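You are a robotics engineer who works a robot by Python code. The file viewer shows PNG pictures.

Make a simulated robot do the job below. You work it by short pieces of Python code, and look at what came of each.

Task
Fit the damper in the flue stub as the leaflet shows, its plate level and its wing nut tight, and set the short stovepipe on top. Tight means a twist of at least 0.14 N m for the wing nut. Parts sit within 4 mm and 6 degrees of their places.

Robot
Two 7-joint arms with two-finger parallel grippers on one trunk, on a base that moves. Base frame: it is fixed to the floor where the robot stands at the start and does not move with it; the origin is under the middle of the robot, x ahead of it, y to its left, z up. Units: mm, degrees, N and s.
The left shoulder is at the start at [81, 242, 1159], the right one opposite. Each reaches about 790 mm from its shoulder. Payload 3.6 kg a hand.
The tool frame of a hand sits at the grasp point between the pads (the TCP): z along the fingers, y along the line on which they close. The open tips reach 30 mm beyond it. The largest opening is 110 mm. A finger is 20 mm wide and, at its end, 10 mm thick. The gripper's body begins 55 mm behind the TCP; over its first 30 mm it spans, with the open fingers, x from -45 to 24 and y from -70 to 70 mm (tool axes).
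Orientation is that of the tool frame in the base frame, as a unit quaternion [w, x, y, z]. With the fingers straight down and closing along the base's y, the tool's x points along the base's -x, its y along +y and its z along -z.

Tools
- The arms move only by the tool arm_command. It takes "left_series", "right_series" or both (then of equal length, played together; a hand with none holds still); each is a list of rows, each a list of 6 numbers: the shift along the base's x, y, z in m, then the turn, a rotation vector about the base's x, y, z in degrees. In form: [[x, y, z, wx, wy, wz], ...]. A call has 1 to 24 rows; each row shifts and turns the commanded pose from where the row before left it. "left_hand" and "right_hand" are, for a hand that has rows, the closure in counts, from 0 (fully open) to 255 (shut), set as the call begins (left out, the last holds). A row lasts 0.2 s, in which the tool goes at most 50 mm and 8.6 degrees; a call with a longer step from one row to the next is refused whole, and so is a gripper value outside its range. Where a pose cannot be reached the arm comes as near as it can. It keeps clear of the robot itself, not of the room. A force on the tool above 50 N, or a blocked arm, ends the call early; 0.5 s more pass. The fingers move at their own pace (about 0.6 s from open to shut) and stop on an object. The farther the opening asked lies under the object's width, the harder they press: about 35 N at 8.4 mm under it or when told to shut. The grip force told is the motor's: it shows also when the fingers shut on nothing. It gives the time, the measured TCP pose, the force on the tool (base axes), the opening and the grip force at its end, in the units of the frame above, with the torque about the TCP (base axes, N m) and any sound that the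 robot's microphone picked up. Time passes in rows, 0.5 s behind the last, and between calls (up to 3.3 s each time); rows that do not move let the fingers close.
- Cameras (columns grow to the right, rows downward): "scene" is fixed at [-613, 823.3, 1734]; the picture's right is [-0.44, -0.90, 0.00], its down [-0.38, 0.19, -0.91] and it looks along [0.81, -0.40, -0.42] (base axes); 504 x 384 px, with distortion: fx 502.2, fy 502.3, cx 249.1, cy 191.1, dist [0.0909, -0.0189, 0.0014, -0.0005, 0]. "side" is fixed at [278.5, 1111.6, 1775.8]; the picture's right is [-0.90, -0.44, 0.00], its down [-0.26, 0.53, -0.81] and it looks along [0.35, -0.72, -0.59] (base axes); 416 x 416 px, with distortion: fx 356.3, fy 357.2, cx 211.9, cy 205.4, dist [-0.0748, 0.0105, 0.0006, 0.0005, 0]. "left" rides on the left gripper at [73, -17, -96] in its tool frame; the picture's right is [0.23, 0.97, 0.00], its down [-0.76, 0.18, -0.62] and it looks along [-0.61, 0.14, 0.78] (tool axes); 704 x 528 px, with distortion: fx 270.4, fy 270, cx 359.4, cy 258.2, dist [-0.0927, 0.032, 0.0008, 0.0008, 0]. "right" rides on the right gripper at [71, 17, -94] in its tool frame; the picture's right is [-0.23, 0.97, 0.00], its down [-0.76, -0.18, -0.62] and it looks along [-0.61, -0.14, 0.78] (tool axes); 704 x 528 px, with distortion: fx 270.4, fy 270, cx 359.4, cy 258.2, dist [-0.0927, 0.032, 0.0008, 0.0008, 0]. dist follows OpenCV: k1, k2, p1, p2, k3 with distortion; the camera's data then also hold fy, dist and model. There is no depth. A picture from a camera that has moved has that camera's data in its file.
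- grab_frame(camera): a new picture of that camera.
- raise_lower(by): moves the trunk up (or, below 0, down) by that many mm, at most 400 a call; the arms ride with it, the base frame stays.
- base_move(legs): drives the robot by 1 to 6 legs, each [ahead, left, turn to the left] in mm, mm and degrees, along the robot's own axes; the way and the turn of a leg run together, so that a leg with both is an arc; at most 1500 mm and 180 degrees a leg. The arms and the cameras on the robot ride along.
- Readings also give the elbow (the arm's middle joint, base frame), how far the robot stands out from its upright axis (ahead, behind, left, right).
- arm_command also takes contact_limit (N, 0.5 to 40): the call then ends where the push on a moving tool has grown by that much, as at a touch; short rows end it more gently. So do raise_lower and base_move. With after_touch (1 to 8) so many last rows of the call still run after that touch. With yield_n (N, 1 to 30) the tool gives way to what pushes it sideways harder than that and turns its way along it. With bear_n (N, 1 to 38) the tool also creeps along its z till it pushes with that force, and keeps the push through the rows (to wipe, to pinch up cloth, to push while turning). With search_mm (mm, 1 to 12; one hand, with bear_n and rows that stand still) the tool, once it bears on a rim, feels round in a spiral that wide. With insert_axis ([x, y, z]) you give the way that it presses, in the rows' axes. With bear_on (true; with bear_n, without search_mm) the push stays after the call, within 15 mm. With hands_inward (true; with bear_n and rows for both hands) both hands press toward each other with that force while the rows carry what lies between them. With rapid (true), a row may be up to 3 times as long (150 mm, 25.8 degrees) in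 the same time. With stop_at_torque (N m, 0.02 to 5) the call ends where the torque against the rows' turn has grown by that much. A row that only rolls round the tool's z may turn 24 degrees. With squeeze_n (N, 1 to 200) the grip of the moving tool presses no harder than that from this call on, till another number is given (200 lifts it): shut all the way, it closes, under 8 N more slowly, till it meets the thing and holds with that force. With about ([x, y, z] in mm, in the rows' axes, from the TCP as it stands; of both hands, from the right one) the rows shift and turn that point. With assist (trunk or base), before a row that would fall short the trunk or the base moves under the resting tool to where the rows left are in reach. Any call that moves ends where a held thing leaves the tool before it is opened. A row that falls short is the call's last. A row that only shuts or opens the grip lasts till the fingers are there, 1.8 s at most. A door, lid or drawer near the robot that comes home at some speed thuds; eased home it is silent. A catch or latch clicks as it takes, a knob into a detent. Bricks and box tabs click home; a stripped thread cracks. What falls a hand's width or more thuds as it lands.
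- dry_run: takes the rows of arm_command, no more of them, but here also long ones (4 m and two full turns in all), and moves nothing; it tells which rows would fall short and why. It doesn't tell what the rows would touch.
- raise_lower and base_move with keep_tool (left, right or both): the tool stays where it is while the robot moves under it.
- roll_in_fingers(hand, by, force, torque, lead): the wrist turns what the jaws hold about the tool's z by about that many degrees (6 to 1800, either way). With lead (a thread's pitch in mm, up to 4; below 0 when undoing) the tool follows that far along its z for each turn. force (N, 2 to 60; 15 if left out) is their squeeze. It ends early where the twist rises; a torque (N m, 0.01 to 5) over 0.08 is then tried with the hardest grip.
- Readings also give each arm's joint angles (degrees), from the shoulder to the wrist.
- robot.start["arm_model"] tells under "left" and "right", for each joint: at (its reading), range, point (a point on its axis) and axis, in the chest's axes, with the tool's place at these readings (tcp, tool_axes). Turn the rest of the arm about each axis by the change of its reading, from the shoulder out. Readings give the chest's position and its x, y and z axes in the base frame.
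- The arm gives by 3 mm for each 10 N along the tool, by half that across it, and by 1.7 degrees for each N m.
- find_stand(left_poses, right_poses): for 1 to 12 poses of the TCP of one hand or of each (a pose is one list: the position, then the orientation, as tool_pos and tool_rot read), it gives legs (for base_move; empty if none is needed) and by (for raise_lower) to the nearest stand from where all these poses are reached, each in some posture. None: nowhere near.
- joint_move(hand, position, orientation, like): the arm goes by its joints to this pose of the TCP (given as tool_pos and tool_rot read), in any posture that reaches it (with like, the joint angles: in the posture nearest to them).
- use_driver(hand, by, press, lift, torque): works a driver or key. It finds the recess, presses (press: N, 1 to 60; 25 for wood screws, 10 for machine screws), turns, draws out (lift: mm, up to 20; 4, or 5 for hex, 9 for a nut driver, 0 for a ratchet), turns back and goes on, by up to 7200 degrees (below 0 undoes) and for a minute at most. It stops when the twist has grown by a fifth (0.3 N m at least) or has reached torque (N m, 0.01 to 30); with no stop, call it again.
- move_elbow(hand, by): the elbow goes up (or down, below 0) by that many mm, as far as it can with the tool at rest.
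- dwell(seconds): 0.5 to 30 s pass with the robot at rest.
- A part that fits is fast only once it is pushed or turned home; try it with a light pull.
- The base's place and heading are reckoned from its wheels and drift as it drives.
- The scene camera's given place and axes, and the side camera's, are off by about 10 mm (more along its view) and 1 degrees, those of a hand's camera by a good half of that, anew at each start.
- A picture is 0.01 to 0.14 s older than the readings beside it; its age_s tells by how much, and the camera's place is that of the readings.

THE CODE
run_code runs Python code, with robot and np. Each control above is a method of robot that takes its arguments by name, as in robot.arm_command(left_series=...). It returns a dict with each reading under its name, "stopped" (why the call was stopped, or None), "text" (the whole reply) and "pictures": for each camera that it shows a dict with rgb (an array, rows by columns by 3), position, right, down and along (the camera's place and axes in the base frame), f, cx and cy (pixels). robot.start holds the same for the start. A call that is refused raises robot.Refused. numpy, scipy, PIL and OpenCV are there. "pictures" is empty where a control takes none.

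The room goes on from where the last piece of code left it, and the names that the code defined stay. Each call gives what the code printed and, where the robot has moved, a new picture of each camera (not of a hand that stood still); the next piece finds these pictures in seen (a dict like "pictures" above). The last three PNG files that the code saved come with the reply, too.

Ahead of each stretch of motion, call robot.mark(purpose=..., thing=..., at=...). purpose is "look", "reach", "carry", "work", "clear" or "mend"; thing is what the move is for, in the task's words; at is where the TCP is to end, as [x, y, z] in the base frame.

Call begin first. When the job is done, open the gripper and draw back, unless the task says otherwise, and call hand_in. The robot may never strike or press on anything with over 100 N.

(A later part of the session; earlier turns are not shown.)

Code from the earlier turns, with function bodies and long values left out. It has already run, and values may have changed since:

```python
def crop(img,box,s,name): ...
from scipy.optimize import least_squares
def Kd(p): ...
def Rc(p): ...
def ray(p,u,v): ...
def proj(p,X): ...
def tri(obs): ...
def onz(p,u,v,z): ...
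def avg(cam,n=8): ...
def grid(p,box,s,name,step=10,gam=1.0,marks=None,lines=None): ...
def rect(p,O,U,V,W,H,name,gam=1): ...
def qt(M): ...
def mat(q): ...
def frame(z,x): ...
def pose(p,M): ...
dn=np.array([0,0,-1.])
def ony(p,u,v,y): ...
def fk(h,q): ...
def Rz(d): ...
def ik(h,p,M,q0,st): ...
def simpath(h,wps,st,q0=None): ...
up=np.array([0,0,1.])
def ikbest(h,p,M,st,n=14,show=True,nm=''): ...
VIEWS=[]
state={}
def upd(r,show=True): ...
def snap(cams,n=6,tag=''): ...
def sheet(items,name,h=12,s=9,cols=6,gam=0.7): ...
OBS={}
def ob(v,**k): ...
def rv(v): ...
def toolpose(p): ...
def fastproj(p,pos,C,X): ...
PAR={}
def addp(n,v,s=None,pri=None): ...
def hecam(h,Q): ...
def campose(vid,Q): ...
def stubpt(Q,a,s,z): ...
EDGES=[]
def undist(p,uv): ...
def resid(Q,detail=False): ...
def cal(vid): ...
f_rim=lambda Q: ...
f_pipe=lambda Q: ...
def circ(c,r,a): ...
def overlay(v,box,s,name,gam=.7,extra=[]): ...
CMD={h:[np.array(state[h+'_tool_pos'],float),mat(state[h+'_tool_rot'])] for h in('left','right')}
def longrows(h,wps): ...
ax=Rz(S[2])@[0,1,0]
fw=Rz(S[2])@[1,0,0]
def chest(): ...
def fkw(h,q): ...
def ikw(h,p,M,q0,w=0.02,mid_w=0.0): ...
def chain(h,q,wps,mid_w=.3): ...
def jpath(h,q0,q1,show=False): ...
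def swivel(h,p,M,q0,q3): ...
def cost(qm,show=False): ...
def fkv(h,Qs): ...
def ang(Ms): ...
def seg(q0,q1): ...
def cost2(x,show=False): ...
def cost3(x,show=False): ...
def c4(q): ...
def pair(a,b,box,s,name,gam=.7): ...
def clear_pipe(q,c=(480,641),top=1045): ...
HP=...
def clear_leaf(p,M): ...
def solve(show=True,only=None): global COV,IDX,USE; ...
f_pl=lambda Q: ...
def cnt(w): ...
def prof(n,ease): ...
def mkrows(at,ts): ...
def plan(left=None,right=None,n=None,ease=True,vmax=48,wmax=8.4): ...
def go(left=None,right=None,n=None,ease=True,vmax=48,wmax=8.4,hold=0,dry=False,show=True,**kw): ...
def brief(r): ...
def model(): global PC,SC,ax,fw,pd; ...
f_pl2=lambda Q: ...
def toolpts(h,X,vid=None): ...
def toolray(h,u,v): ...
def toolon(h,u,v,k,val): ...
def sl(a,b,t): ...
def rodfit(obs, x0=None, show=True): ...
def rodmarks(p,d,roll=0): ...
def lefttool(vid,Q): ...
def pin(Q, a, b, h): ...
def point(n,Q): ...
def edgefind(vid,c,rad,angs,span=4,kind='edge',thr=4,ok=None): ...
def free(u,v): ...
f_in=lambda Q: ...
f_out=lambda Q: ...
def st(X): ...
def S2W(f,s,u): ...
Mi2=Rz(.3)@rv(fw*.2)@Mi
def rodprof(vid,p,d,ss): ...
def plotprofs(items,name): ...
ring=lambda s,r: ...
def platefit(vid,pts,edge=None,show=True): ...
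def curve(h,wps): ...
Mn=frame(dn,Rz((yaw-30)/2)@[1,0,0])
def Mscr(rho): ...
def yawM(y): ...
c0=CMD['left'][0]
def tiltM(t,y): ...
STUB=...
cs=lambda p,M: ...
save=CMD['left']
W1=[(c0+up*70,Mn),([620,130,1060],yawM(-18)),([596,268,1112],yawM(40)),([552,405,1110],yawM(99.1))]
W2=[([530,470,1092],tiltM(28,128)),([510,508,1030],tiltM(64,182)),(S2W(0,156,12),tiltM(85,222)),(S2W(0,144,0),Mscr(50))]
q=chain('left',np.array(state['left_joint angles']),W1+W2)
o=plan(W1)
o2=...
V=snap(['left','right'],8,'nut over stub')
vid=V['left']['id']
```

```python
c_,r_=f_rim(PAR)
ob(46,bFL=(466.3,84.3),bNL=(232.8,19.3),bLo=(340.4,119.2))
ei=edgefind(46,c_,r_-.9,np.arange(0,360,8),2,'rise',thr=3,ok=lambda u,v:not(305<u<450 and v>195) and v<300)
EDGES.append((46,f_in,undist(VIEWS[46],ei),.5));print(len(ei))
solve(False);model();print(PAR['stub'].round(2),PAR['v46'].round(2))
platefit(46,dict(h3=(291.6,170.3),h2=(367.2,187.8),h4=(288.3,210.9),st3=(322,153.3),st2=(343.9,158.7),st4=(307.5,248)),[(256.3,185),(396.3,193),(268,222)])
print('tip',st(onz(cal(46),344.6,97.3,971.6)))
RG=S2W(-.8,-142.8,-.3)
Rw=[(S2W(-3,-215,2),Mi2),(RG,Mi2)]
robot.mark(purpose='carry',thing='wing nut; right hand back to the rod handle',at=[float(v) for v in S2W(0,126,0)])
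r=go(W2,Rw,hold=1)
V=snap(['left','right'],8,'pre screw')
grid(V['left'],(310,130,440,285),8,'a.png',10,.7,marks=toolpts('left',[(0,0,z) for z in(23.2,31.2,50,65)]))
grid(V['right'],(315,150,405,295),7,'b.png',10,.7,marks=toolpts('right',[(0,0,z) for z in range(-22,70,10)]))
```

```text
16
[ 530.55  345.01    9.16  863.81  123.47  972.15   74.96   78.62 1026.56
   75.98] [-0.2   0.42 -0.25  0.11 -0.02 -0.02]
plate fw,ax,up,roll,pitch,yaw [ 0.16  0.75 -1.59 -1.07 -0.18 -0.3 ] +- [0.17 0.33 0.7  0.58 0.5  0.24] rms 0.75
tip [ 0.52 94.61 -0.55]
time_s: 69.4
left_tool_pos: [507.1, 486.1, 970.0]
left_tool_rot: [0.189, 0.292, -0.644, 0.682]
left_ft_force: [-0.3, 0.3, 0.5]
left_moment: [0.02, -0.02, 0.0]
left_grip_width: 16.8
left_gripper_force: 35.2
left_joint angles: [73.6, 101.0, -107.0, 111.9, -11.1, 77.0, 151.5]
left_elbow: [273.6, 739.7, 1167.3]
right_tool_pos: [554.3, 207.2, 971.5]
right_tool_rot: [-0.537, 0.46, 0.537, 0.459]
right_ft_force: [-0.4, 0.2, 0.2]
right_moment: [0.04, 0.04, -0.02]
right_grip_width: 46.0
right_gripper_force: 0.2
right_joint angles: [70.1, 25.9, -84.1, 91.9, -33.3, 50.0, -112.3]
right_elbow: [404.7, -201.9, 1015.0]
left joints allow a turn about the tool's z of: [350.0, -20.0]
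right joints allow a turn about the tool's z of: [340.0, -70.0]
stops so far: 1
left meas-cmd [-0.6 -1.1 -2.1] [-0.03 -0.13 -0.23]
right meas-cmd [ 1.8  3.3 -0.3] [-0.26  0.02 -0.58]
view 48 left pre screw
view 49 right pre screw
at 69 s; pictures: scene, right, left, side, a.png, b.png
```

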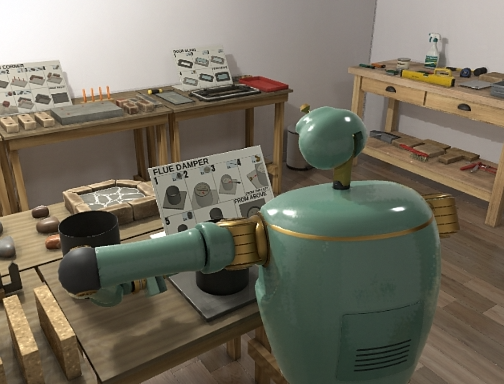

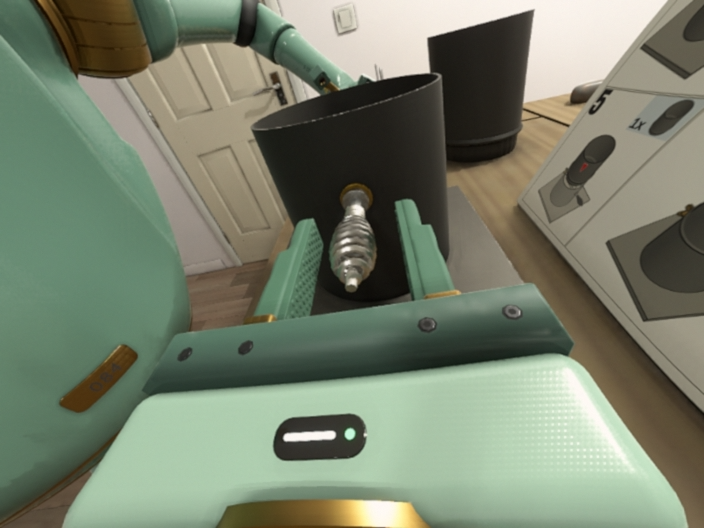

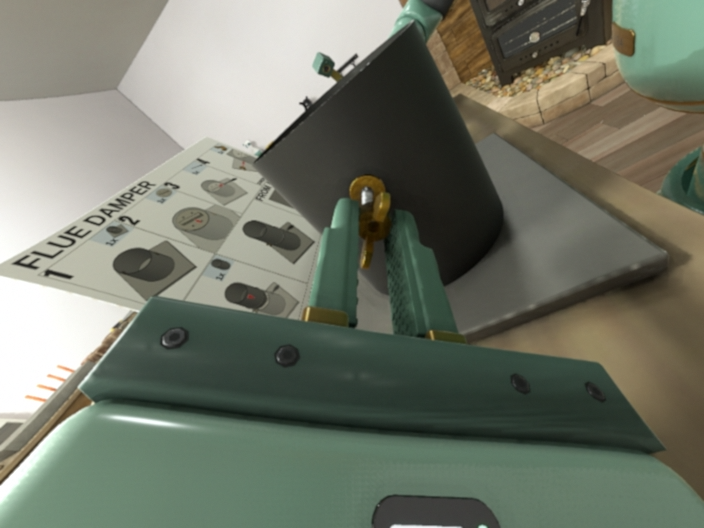

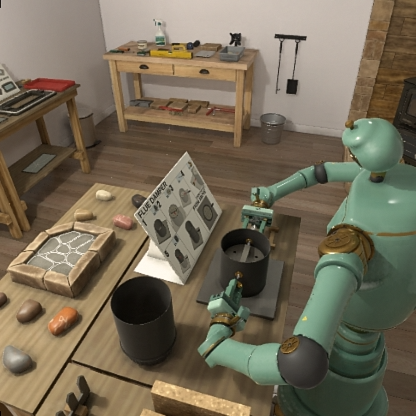

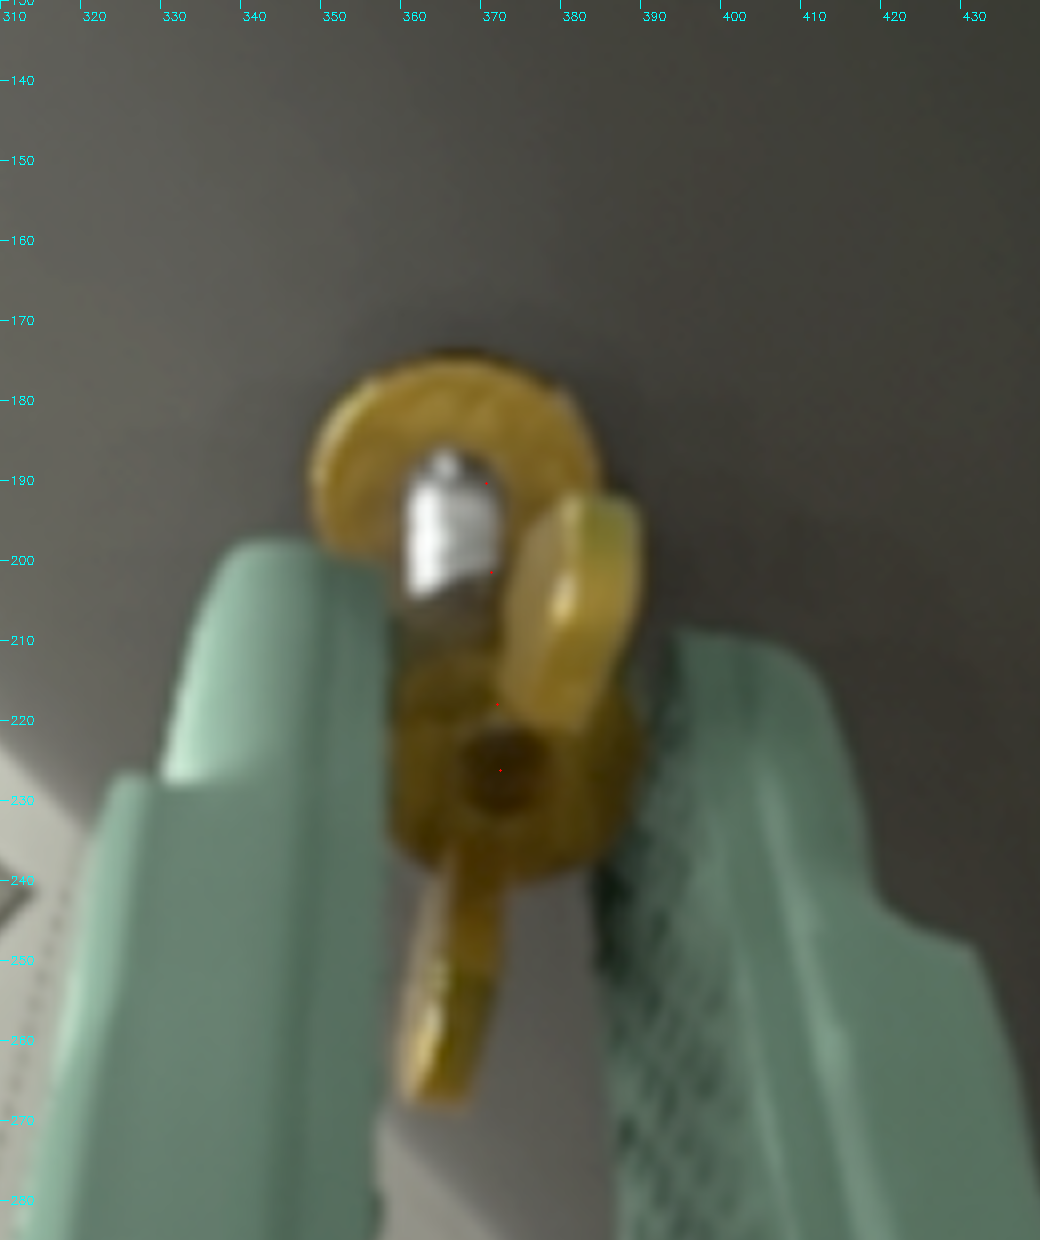

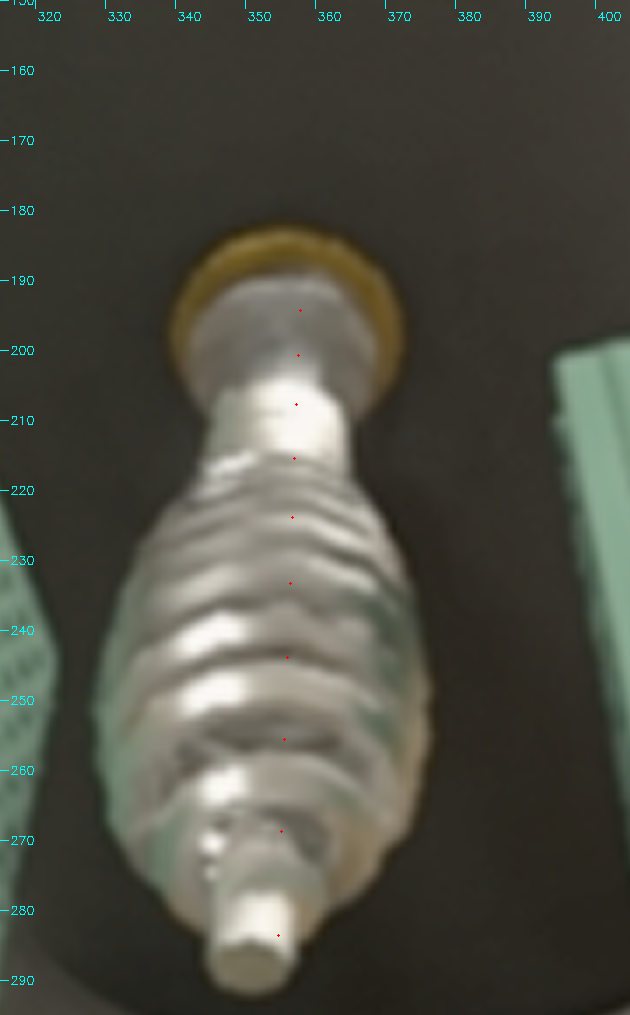

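```python
c=cal(48);print({n:proj(c,point(n,PAR))[0].round(1).tolist() for n in['bLo','bNL','bNR','lfTL']})
grid(VIEWS[48],(345,170,395,220),20,'a.png',10,.6)
ob(48,bLo=(366.7,190.2),bNL=(668.5,251.5),bNR=(494.5,133.5))
ob(49,bRo=(355.7,197.3))
sheet([(v,n,*p) for (v,n),p in OBS.items() if v in(48,49)],'b.png',cols=4,h=20,s=7)
```

```text
{'bLo': [368.3, 189.9], 'bNL': [667.4, 252.5], 'bNR': [494.3, 133.2], 'lfTL': [-17.3, 272.6]}
at 69 s; pictures: a.png, b.png
```

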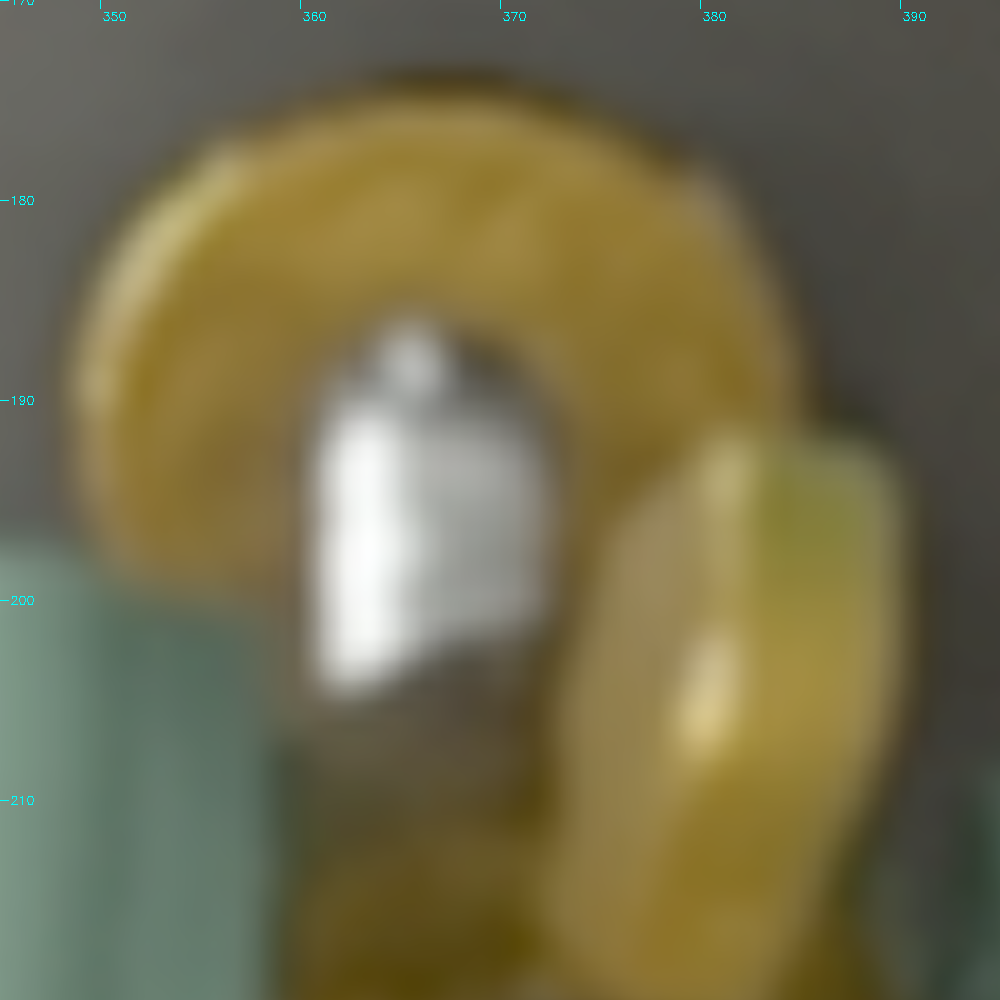

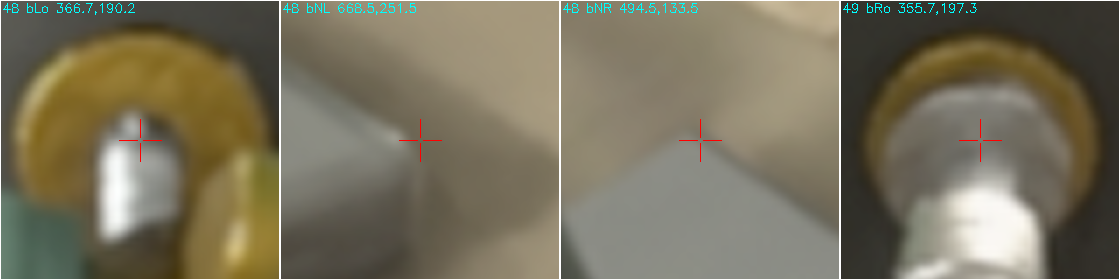

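```python
ob(48,bLo=(366.8,190.6),bNL=(666,252.8),bNR=(492.7,132.3))
solve(False);model()
tp,tR=lefttool(48,PAR);tp2,tR2=lefttool(49,PAR)
print('left',st(tp),'nut face',st(tp+tR@[-.3,0,31.2]),'cmd',st(CMD['left'][0]),PAR['v48'].round(2));print('right',st(tp2),'cmd',st(CMD['right'][0]))
print('bush in tool',(tR.T@(point('bLo',PAR)-tp)).round(1),toolon('left',366.8,190.6,2,(tR.T@(point('bLo',PAR)-tp))[2]))
print('z axis',(tR[:,2]@fw).round(4),tR[2,2].round(4))
print('handle end',toolon('right',350.7,287.7,2,-24.5),toolon('right',354.3,283.7,2,-22.5))
```

```text
left [ -1.12 141.74  -2.03] nut face [ -1.03 110.54  -2.28] cmd [-1.3000e-01  1.4389e+02 -1.8000e-01] [-0.43 -0.37 -0.14  0.13 -0.01 -0.05]
right [   0.96 -140.59   -0.73] cmd [  -0.91 -142.95   -0.44]
bush in tool [ 0.3 -2.5 63.1] [ 0.2 -2.5 63.1]
z axis -0.0043 -0.0017
handle end [  0.4  -1.6 -24.5] [  0.5  -0.1 -22.5]
at 69 s; pictures: none, as the robot has not moved
```

```python
LS=lambda s,f=1.1,u=1.6:S2W(f,s,u)
Lw=[(LS(131.5),Mscr(50))];Rw=[(CMD['right'][0]-fw*1.6+up*.3,CMD['right'][1])]
robot.mark(purpose='reach',thing='rod handle, to hold it while the wing nut goes on',at=[float(v) for v in Rw[0][0]])
r=go(Lw,Rw,n=3,ease=False,show=False)
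r=upd(robot.arm_command(right_series=[[0.]*6]*3,right_hand=255),False);brief(r)
V=snap(['left','right'],8,'nut at tip')
print(st(np.array(state['left_tool_pos'])),st(np.array(state['right_tool_pos'])))
grid(V['left'],(340,170,405,245),14,'a.png',10,.6,marks=toolpts('left',[(0,0,z) for z in(23.2,31.2,35,51)]+[(11.3*np.cos(a),11.3*np.sin(a),50.7) for a in np.radians(range(0,360,15))]))
```

```text
time_s: 71.6
left_tool_pos: [511.0, 475.3, 971.5]
left_tool_rot: [0.188, 0.292, -0.644, 0.681]
left_ft_force: [0.8, 0.0, 0.2]
left_mean force: [0.14, -0.07, -0.16]
left_moment: [0.0, 0.0, 0.0]
left_grip_width: 16.8
left_gripper_force: 34.3
left_joint angles: [73.6, 100.2, -106.4, 113.1, -9.8, 74.4, 152.4]
left_elbow: [274.6, 737.8, 1164.7]
right_tool_pos: [553.2, 205.4, 972.2]
right_tool_rot: [-0.537, 0.46, 0.538, 0.458]
right_ft_force: [3.0, 0.8, 1.8]
right_mean force: [2.99, 0.52, 1.04]
right_moment: [0.0, 0.0, 0.04]
right_grip_width: 23.1
right_gripper_force: 34.9
right_joint angles: [70.2, 26.2, -84.0, 92.4, -33.4, 50.0, -112.2]
right_elbow: [402.6, -207.5, 1017.3]
right joints allow a turn about the tool's z of: [350.0, -70.0]
stops so far: 1
left meas-cmd [ 0.2  0.1 -2.4] [ 0.08 -0.17 -0.19]
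right meas-cmd [2.3 1.7 0.1] [-0.37  0.01 -0.47]
view 50 left nut at tip
view 51 right nut at tip
[  1.27 131.59  -0.79] [ 2.0000e-02 -1.4159e+02 -9.0000e-02]
at 72 s; pictures: scene, right, left, side, a.png
```

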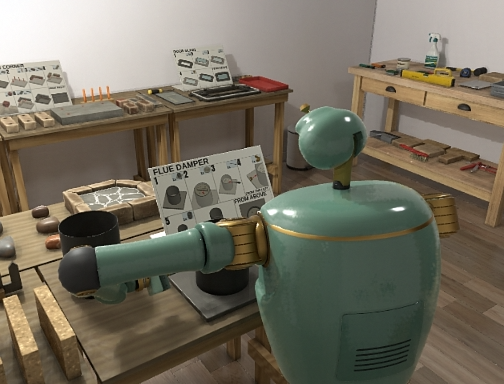

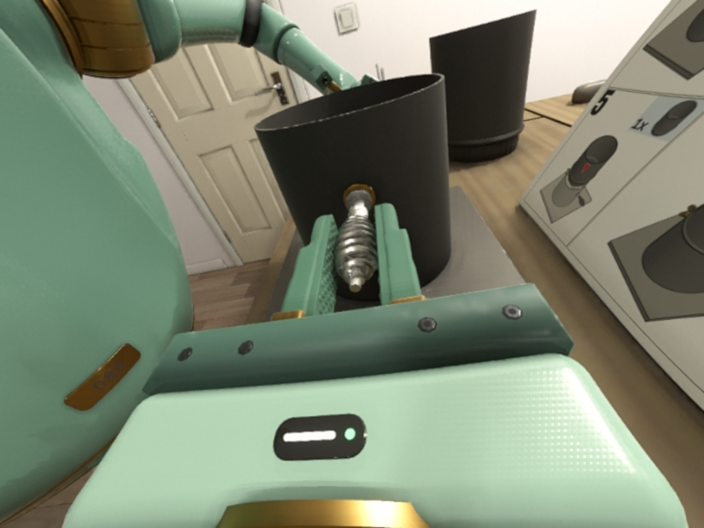

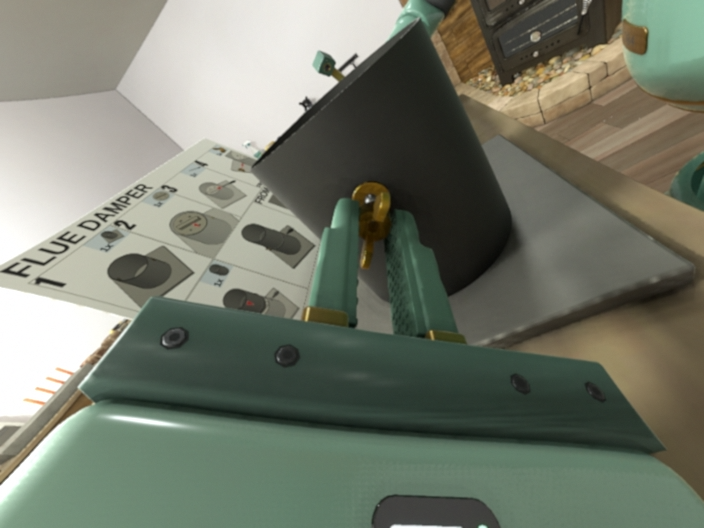

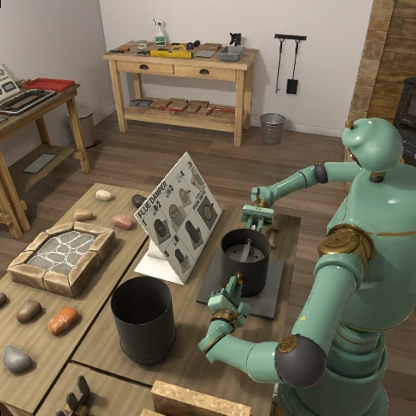

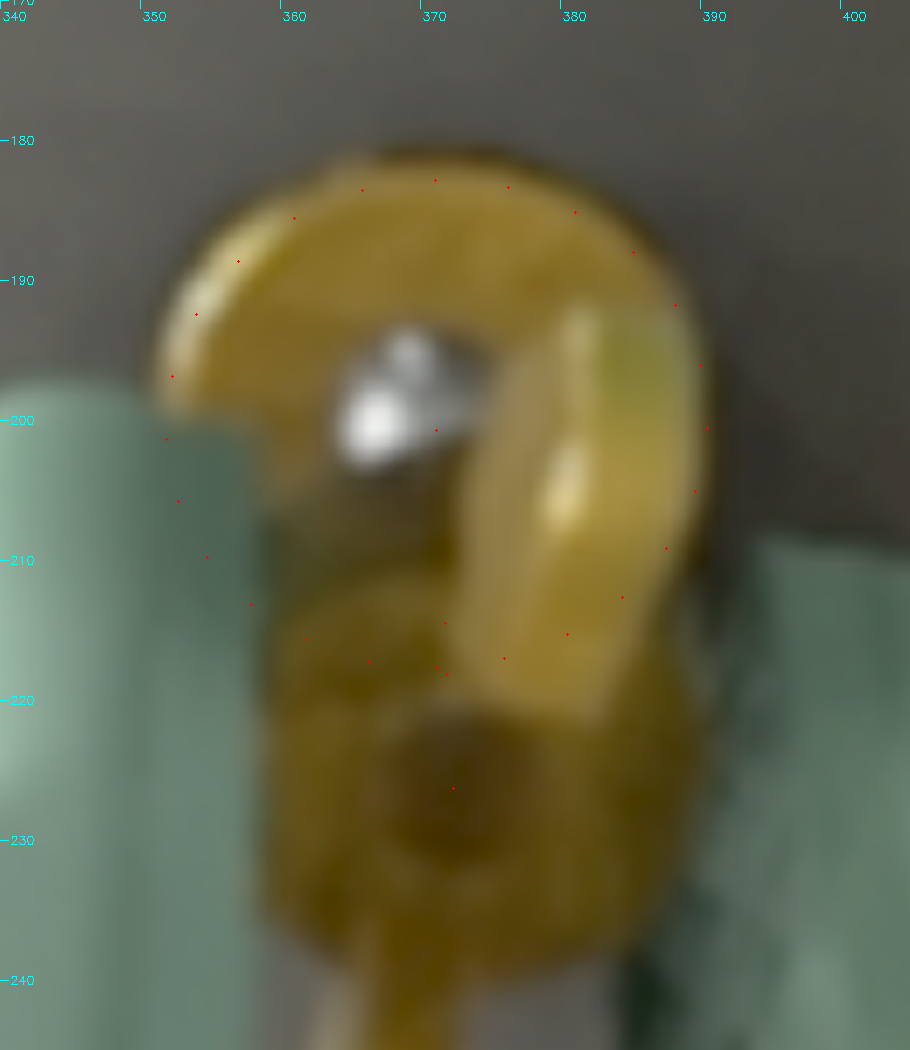

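```python
robot.mark(purpose='work',thing='wing nut onto the rod',at=[float(v) for v in S2W(0,110,0)])
r=go([(LS(120),Mscr(50))],[(CMD['right'][0]+fw*.5,CMD['right'][1])],n=10,ease=False,contact_limit=3)
print(st(np.array(state['left_tool_pos'])),st(np.array(state['right_tool_pos'])))
V=snap(['left','right'],8,'nut touch')
def nutpic(p,name,z=47):
    grid(p,(335,170,410,255),12,name,10,.6,marks=toolpts('left',[(0,0,z_) for z_ in(23.2,31.2,z)]+[(11.3*np.cos(a),11.3*np.sin(a),z) for a in np.radians(range(0,360,15))]))
nutpic(V['left'],'a.png',st(np.array(state['left_tool_pos']))[1]-78.6)
```

```text
time_s: 73.6
left_tool_pos: [510.9, 470.5, 971.5]
left_tool_rot: [0.188, 0.291, -0.644, 0.682]
left_ft_force: [-0.9, -0.6, -0.6]
left_moment: [0.04, 0.0, 0.03]
left_grip_width: 16.8
left_gripper_force: 35.2
left_joint angles: [73.4, 99.9, -106.1, 113.9, -9.1, 73.1, 152.7]
left_elbow: [277.9, 734.5, 1161.9]
right_tool_pos: [553.2, 205.4, 972.3]
right_tool_rot: [-0.538, 0.46, 0.539, 0.457]
right_ft_force: [2.1, 1.1, 0.3]
right_moment: [0.02, -0.01, -0.06]
right_grip_width: 23.1
right_gripper_force: 34.8
right_joint angles: [70.2, 26.2, -84.0, 92.4, -33.4, 50.0, -112.1]
right_elbow: [402.6, -207.5, 1017.3]
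left joints allow a turn about the tool's z of: [350.0, -20.0]
right joints allow a turn about the tool's z of: [350.0, -70.0]
stops so far: 1
stopped in row 7 (left hand): the force on the tool changed by as much as was asked; the commanded pose now lies on the row's line, as far along as the tool got
left meas-cmd [0. 0. 0.] [0. 0. 0.]
right meas-cmd [0. 0. 0.] [0. 0. 0.]
[  0.41 126.87  -0.79] [ 2.0000e-02 -1.4159e+02  1.0000e-02]
view 52 left nut touch
view 53 right nut touch
at 74 s; pictures: scene, right, left, side, a.png
```

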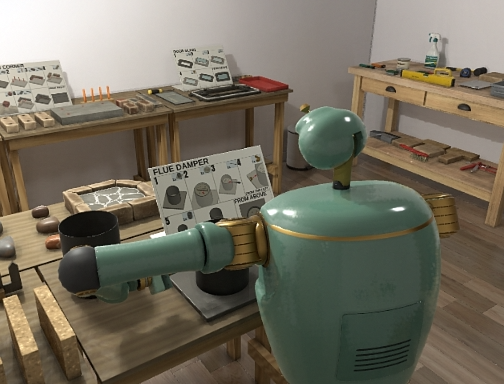

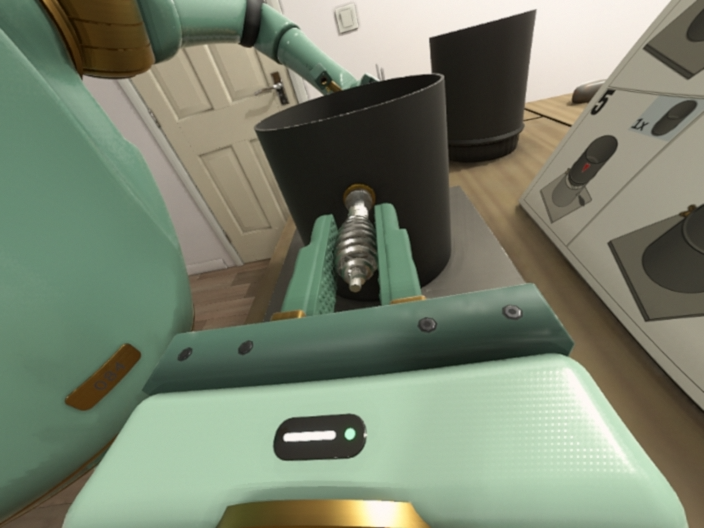

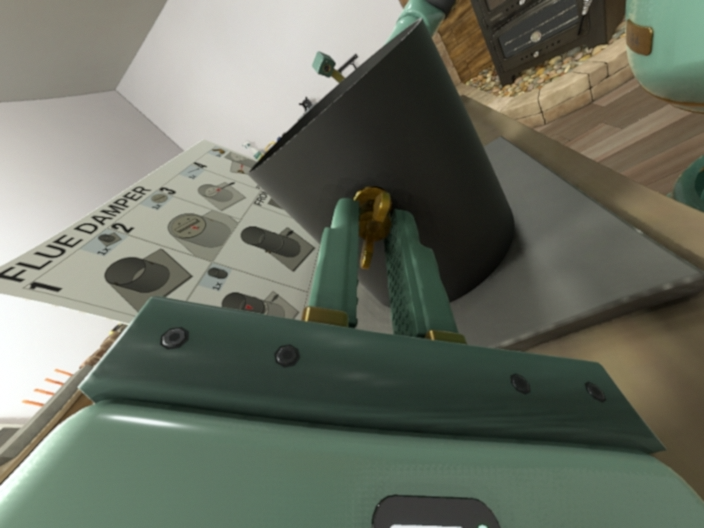

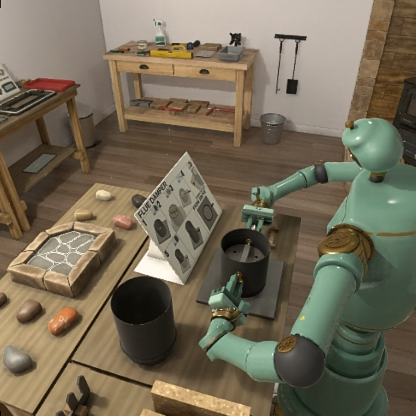

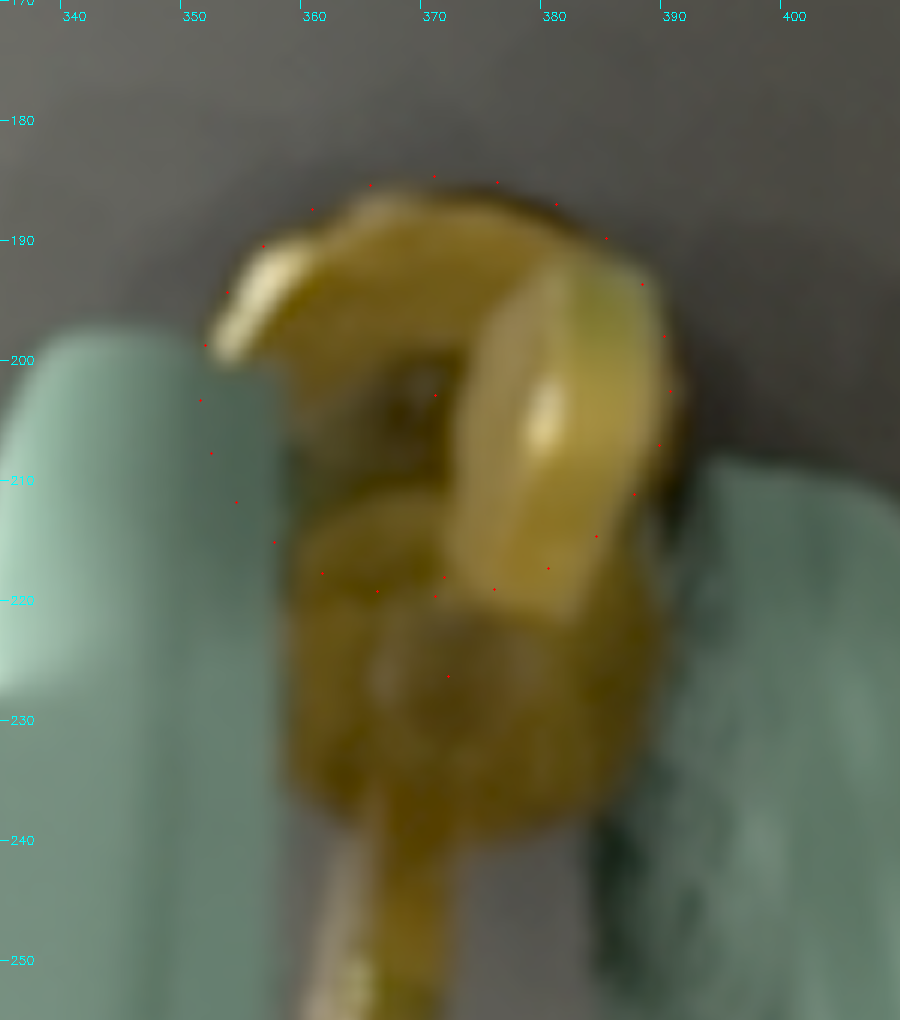

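```python
RHO=50.
def rollrows(deg,n,ds=0): return [[float(v) for v in np.r_[-ax*ds/1000/n,-ax*deg/n]]]*n
def rho():
    x=mat(state['left_tool_rot'])[:,0];return np.degrees(np.arctan2(-x@fw,x[2]))%360
def rep(r):
    keep=[l for l in r['text'].split('\n') if not l.startswith(('left_','right_','stands','chest','trunk','robot x','time','left joints','right joints','stops so'))]
    F=lambda h:np.array(state.get(h+'_mean force') if (h+'_mean force') in r else state[h+'_ft_force'])
    f=lambda v:np.array([v@fw,v@ax,v[2]]).round(2).tolist()
    print(f"t={state['time_s']} L",st(np.array(state['left_tool_pos'])).tolist(),'rho',round(rho(),1),'q7',state['left_joint angles'][6],'w',state['left_grip_width'],'F',f(F('left')),'M',f(np.array(state['left_moment'])),'| R F',f(F('right')),'M',f(np.array(state['right_moment'])),keep)
r=upd(robot.arm_command(left_series=[[0.]*6]*3+rollrows(300,19)+[[0.]*6]*2,bear_n=4,stop_at_torque=0.12),False);rep(r)
V=snap(['left','right'],8,'first turn')
nutpic(V['left'],'a.png',st(np.array(state['left_tool_pos']))[1]-78.6)
```

```text
t=78.8 L [1.32, 116.19, -0.99] rho 349.9 q7 -140.5 w 16.8 F [-2.41, 2.93, -6.16] M [0.1, 0.04, -0.05] | R F [0.66, -2.53, -0.2] M [-0.0, -0.02, -0.05] []
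view 54 left first turn
view 55 right first turn
at 79 s; pictures: scene, right, left, side, a.png
```

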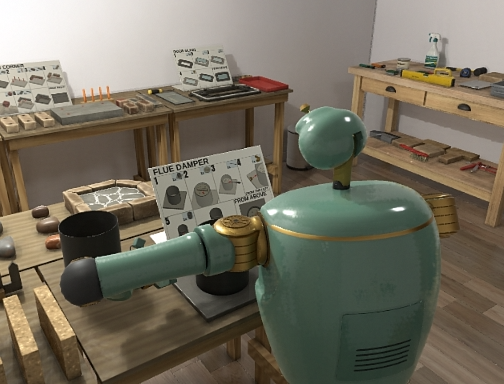

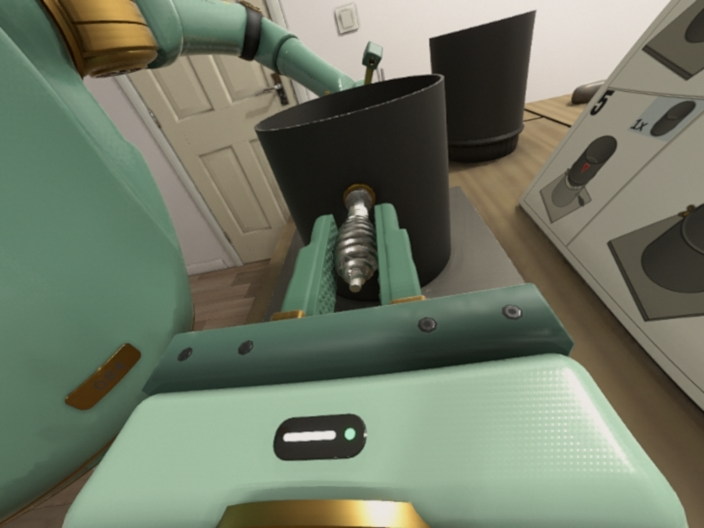

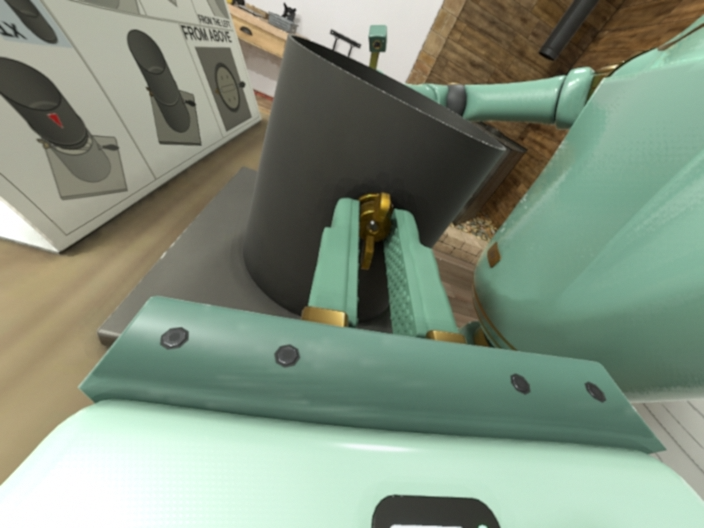

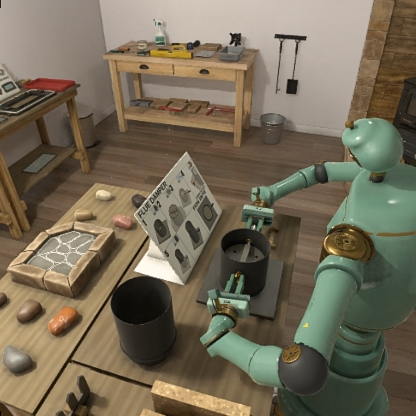

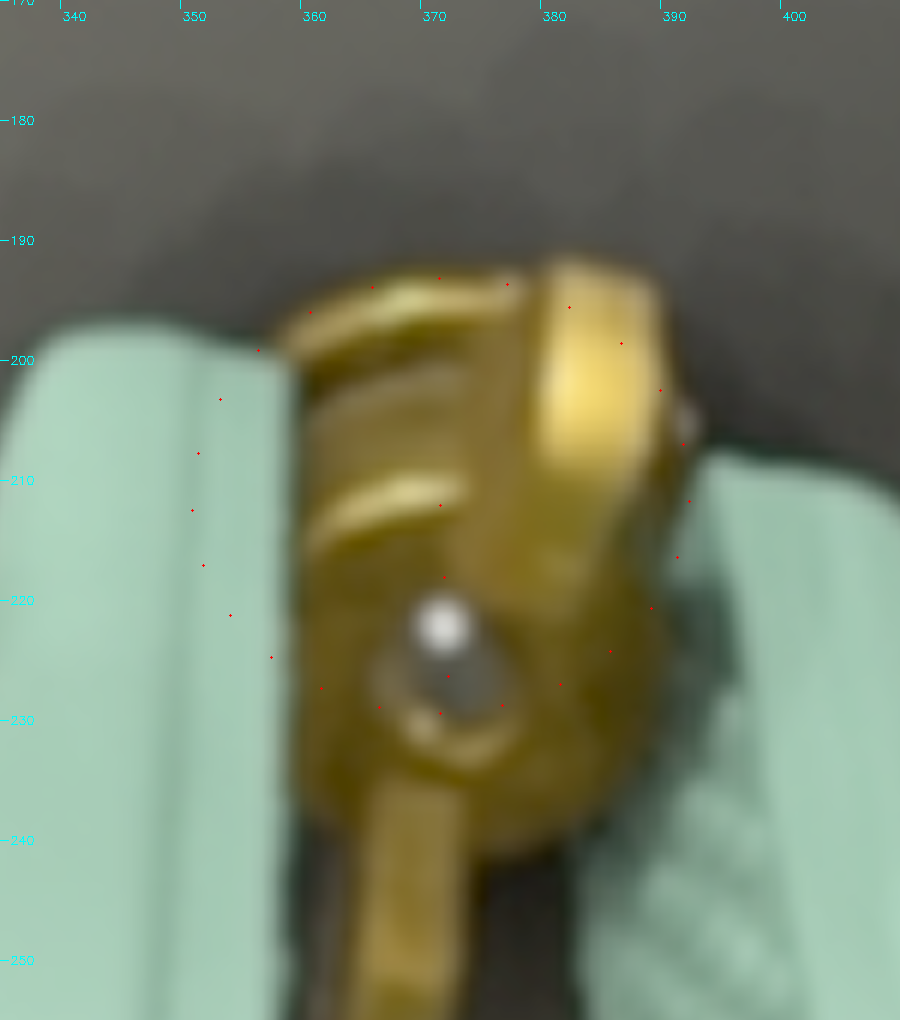

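```python
def back(deg=180,d=(0,0,0),w=52):
    rows=[[0.]*6]+[[float(v) for v in np.r_[(fw*d[0]+ax*d[1]+up*d[2])/1000/8,ax*deg/8]]]*8
    r=upd(robot.arm_command(left_series=rows,left_hand=cnt(w)),False);return r
def fwd(deg=180,n=8,w=14,bear=3,tq=0.12,hold=0):
    kw=dict(bear_n=bear) if bear else {}
    r=upd(robot.arm_command(left_series=[[0.]*6]+rollrows(deg,n)+[[0.]*6]*hold,left_hand=cnt(w),stop_at_torque=tq,**kw),False);rep(r);return r
r=back(180,(-.4,0,-.9));rep(r)
V=snap(['left'],8,'open 170')
nutpic(V['left'],'a.png',st(np.array(state['left_tool_pos']))[1]-78.6)
r=fwd(180,n=10,hold=2)
V=snap(['left'],8,'stroke 2')
nutpic(V['left'],'b.png',st(np.array(state['left_tool_pos']))[1]-78.6)
```

```text
t=81.2 L [1.2, 114.18, -0.59] rho 169.9 q7 33.6 w 51.7 F [-0.35, 0.36, -0.6] M [0.03, 0.01, -0.02] | R F [0.89, -0.14, 0.9] M [0.01, -0.03, 0.0] []
view 56 left open 170
t=84.8 L [1.33, 113.75, -0.79] rho 349.9 q7 -143.5 w 16.6 F [-0.05, 2.25, 0.4] M [0.01, -0.03, 0.0] | R F [1.22, -2.08, 0.79] M [-0.01, 0.01, -0.06] []
view 57 left stroke 2
at 85 s; pictures: scene, right, left, side, a.png, b.png
```

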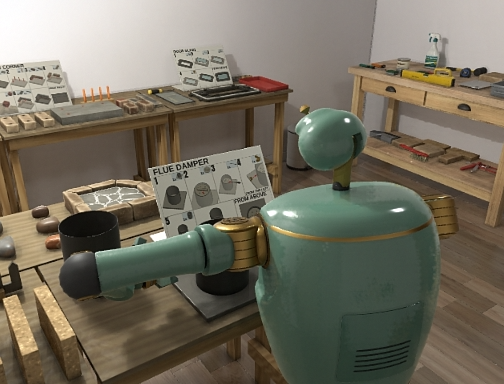

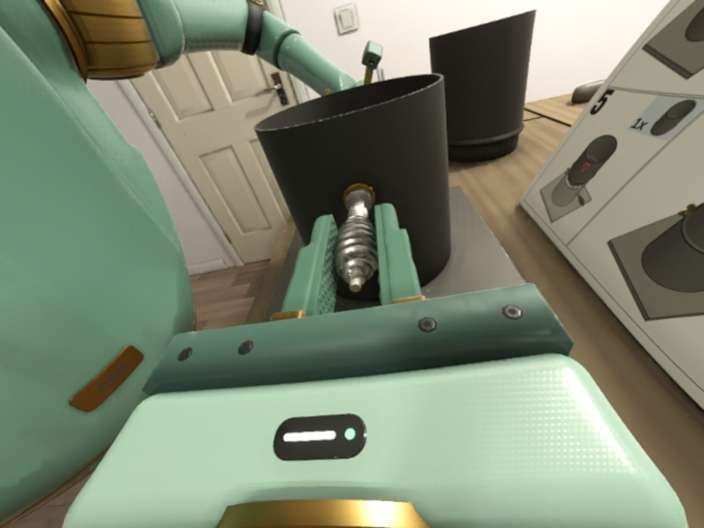

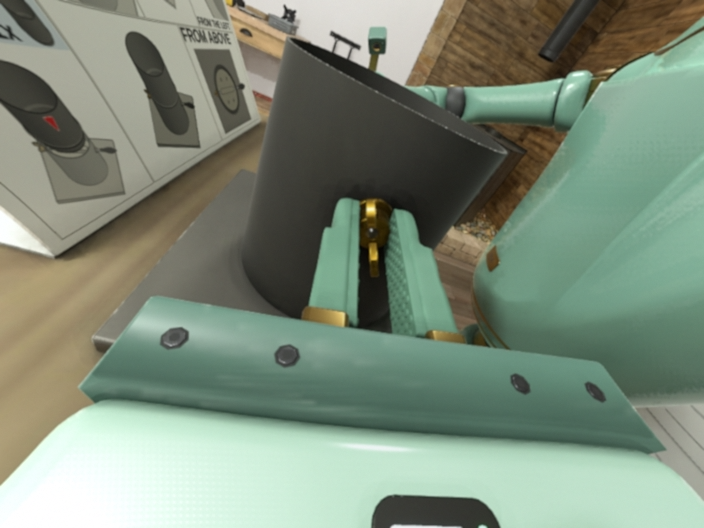

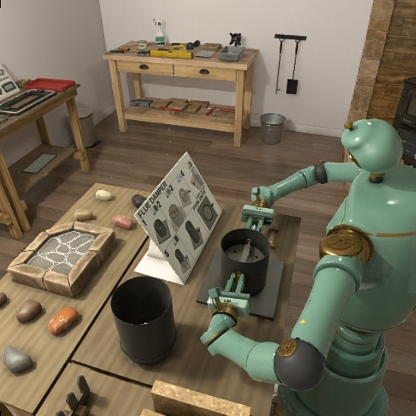

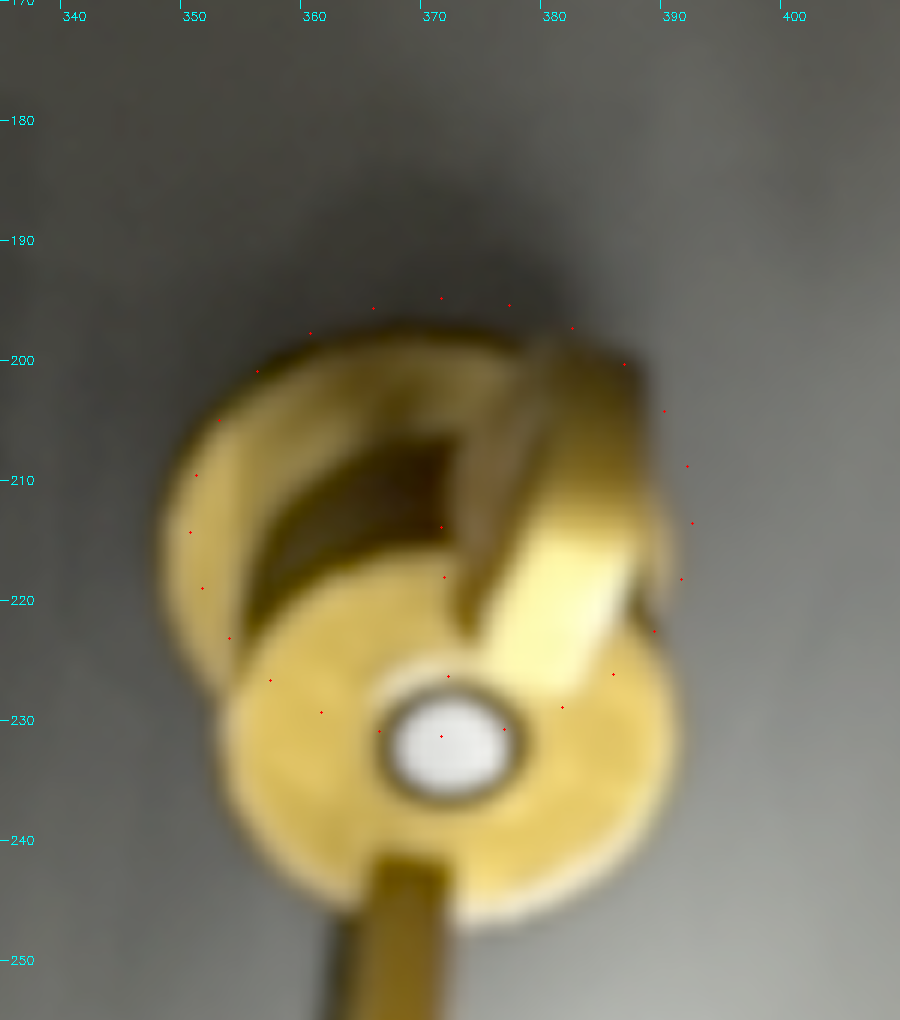

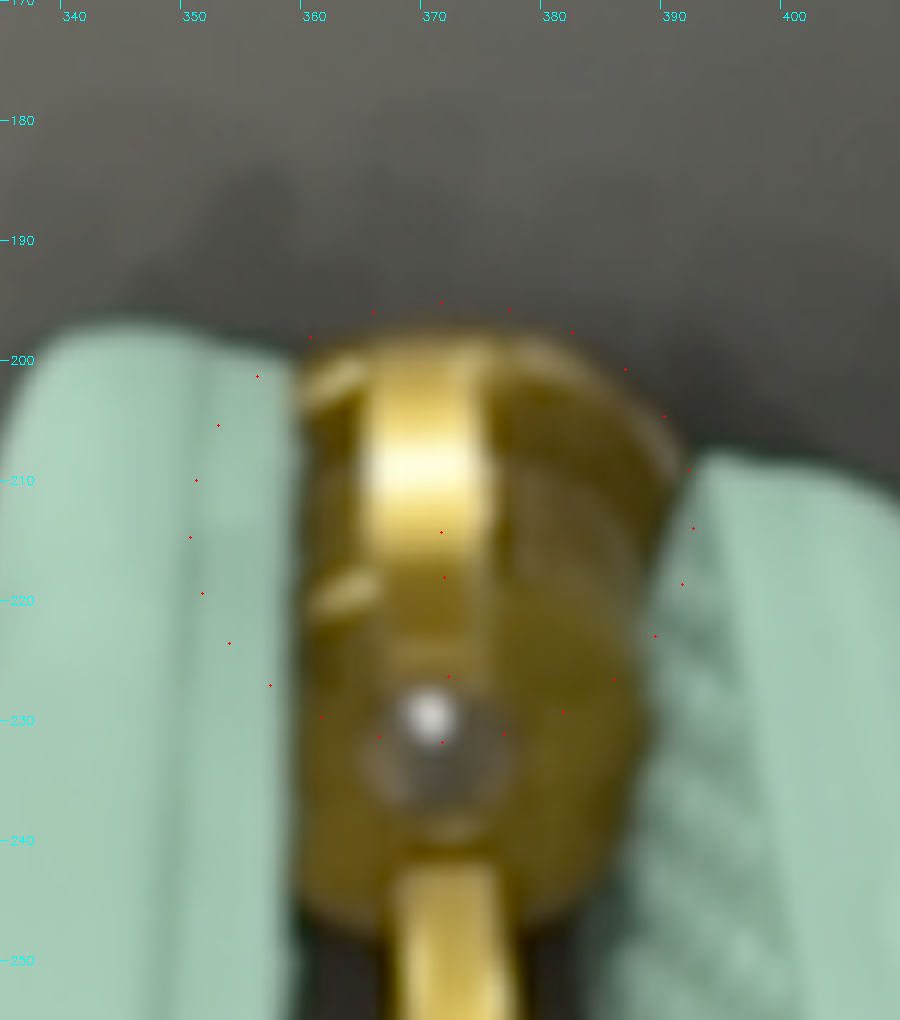

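```python
def circfit(pts,r,h='left',z0=30):
    n=undist(VIEWS[6],pts);t,C=hecam(h,PAR);d=np.c_[n,np.ones(len(n))]@C
    def f(x):
        X=t+d*((x[2]-t[2])/d[:,2])[:,None];return np.hypot(X[:,0]-x[0],X[:,1]-x[1])-r
    s=least_squares(f,[0,0,z0]);return s.x.round(2),np.abs(s.fun).max().round(2)
print('hub v43',circfit([(354.7,223),(391.3,224),(373,209),(374,239.7),(360,212.8),(386,213.5),(385,235.3),(360.5,235)],9.4))
print('hub v56',circfit([(353.3,231),(391.7,231),(370,215.5),(374,247.2),(358,220.5),(386,242.8),(359,242.5)],9.4))
print('bush v48',circfit([(348.5,190),(385,190),(367,174.7),(354,179),(379.5,178.7),(352,199)],11.3,z0=60))
print('bush v56',circfit([(348.3,217),(391.2,215),(369,198.3),(355,203.5),(353.5,228),(378,199.6)],11.3))
for v in(54,56,57):
    tp,tR=lefttool(v,PAR);print(v,st(tp))
overlay(56,(0,0,704,330),1.9,'a.png',.7);overlay(57,(60,0,560,360),2.6,'b.png',.7)
```

```text
hub v43 (array([-1.22,  0.69, 26.83]), np.float64(0.29))
hub v56 (array([ 0.22, -0.1 , 17.79]), np.float64(0.16))
bush v48 (array([-1.49, -2.01, 65.8 ]), np.float64(0.35))
bush v56 (array([-0.72, -0.95, 32.79]), np.float64(0.18))
54 [  0.9  115.53  -1.39]
56 [  1.03 113.14  -0.13]
57 [-9.0000e-02  1.1211e+02 -8.1000e-01]
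at 85 s; pictures: a.png, b.png
```

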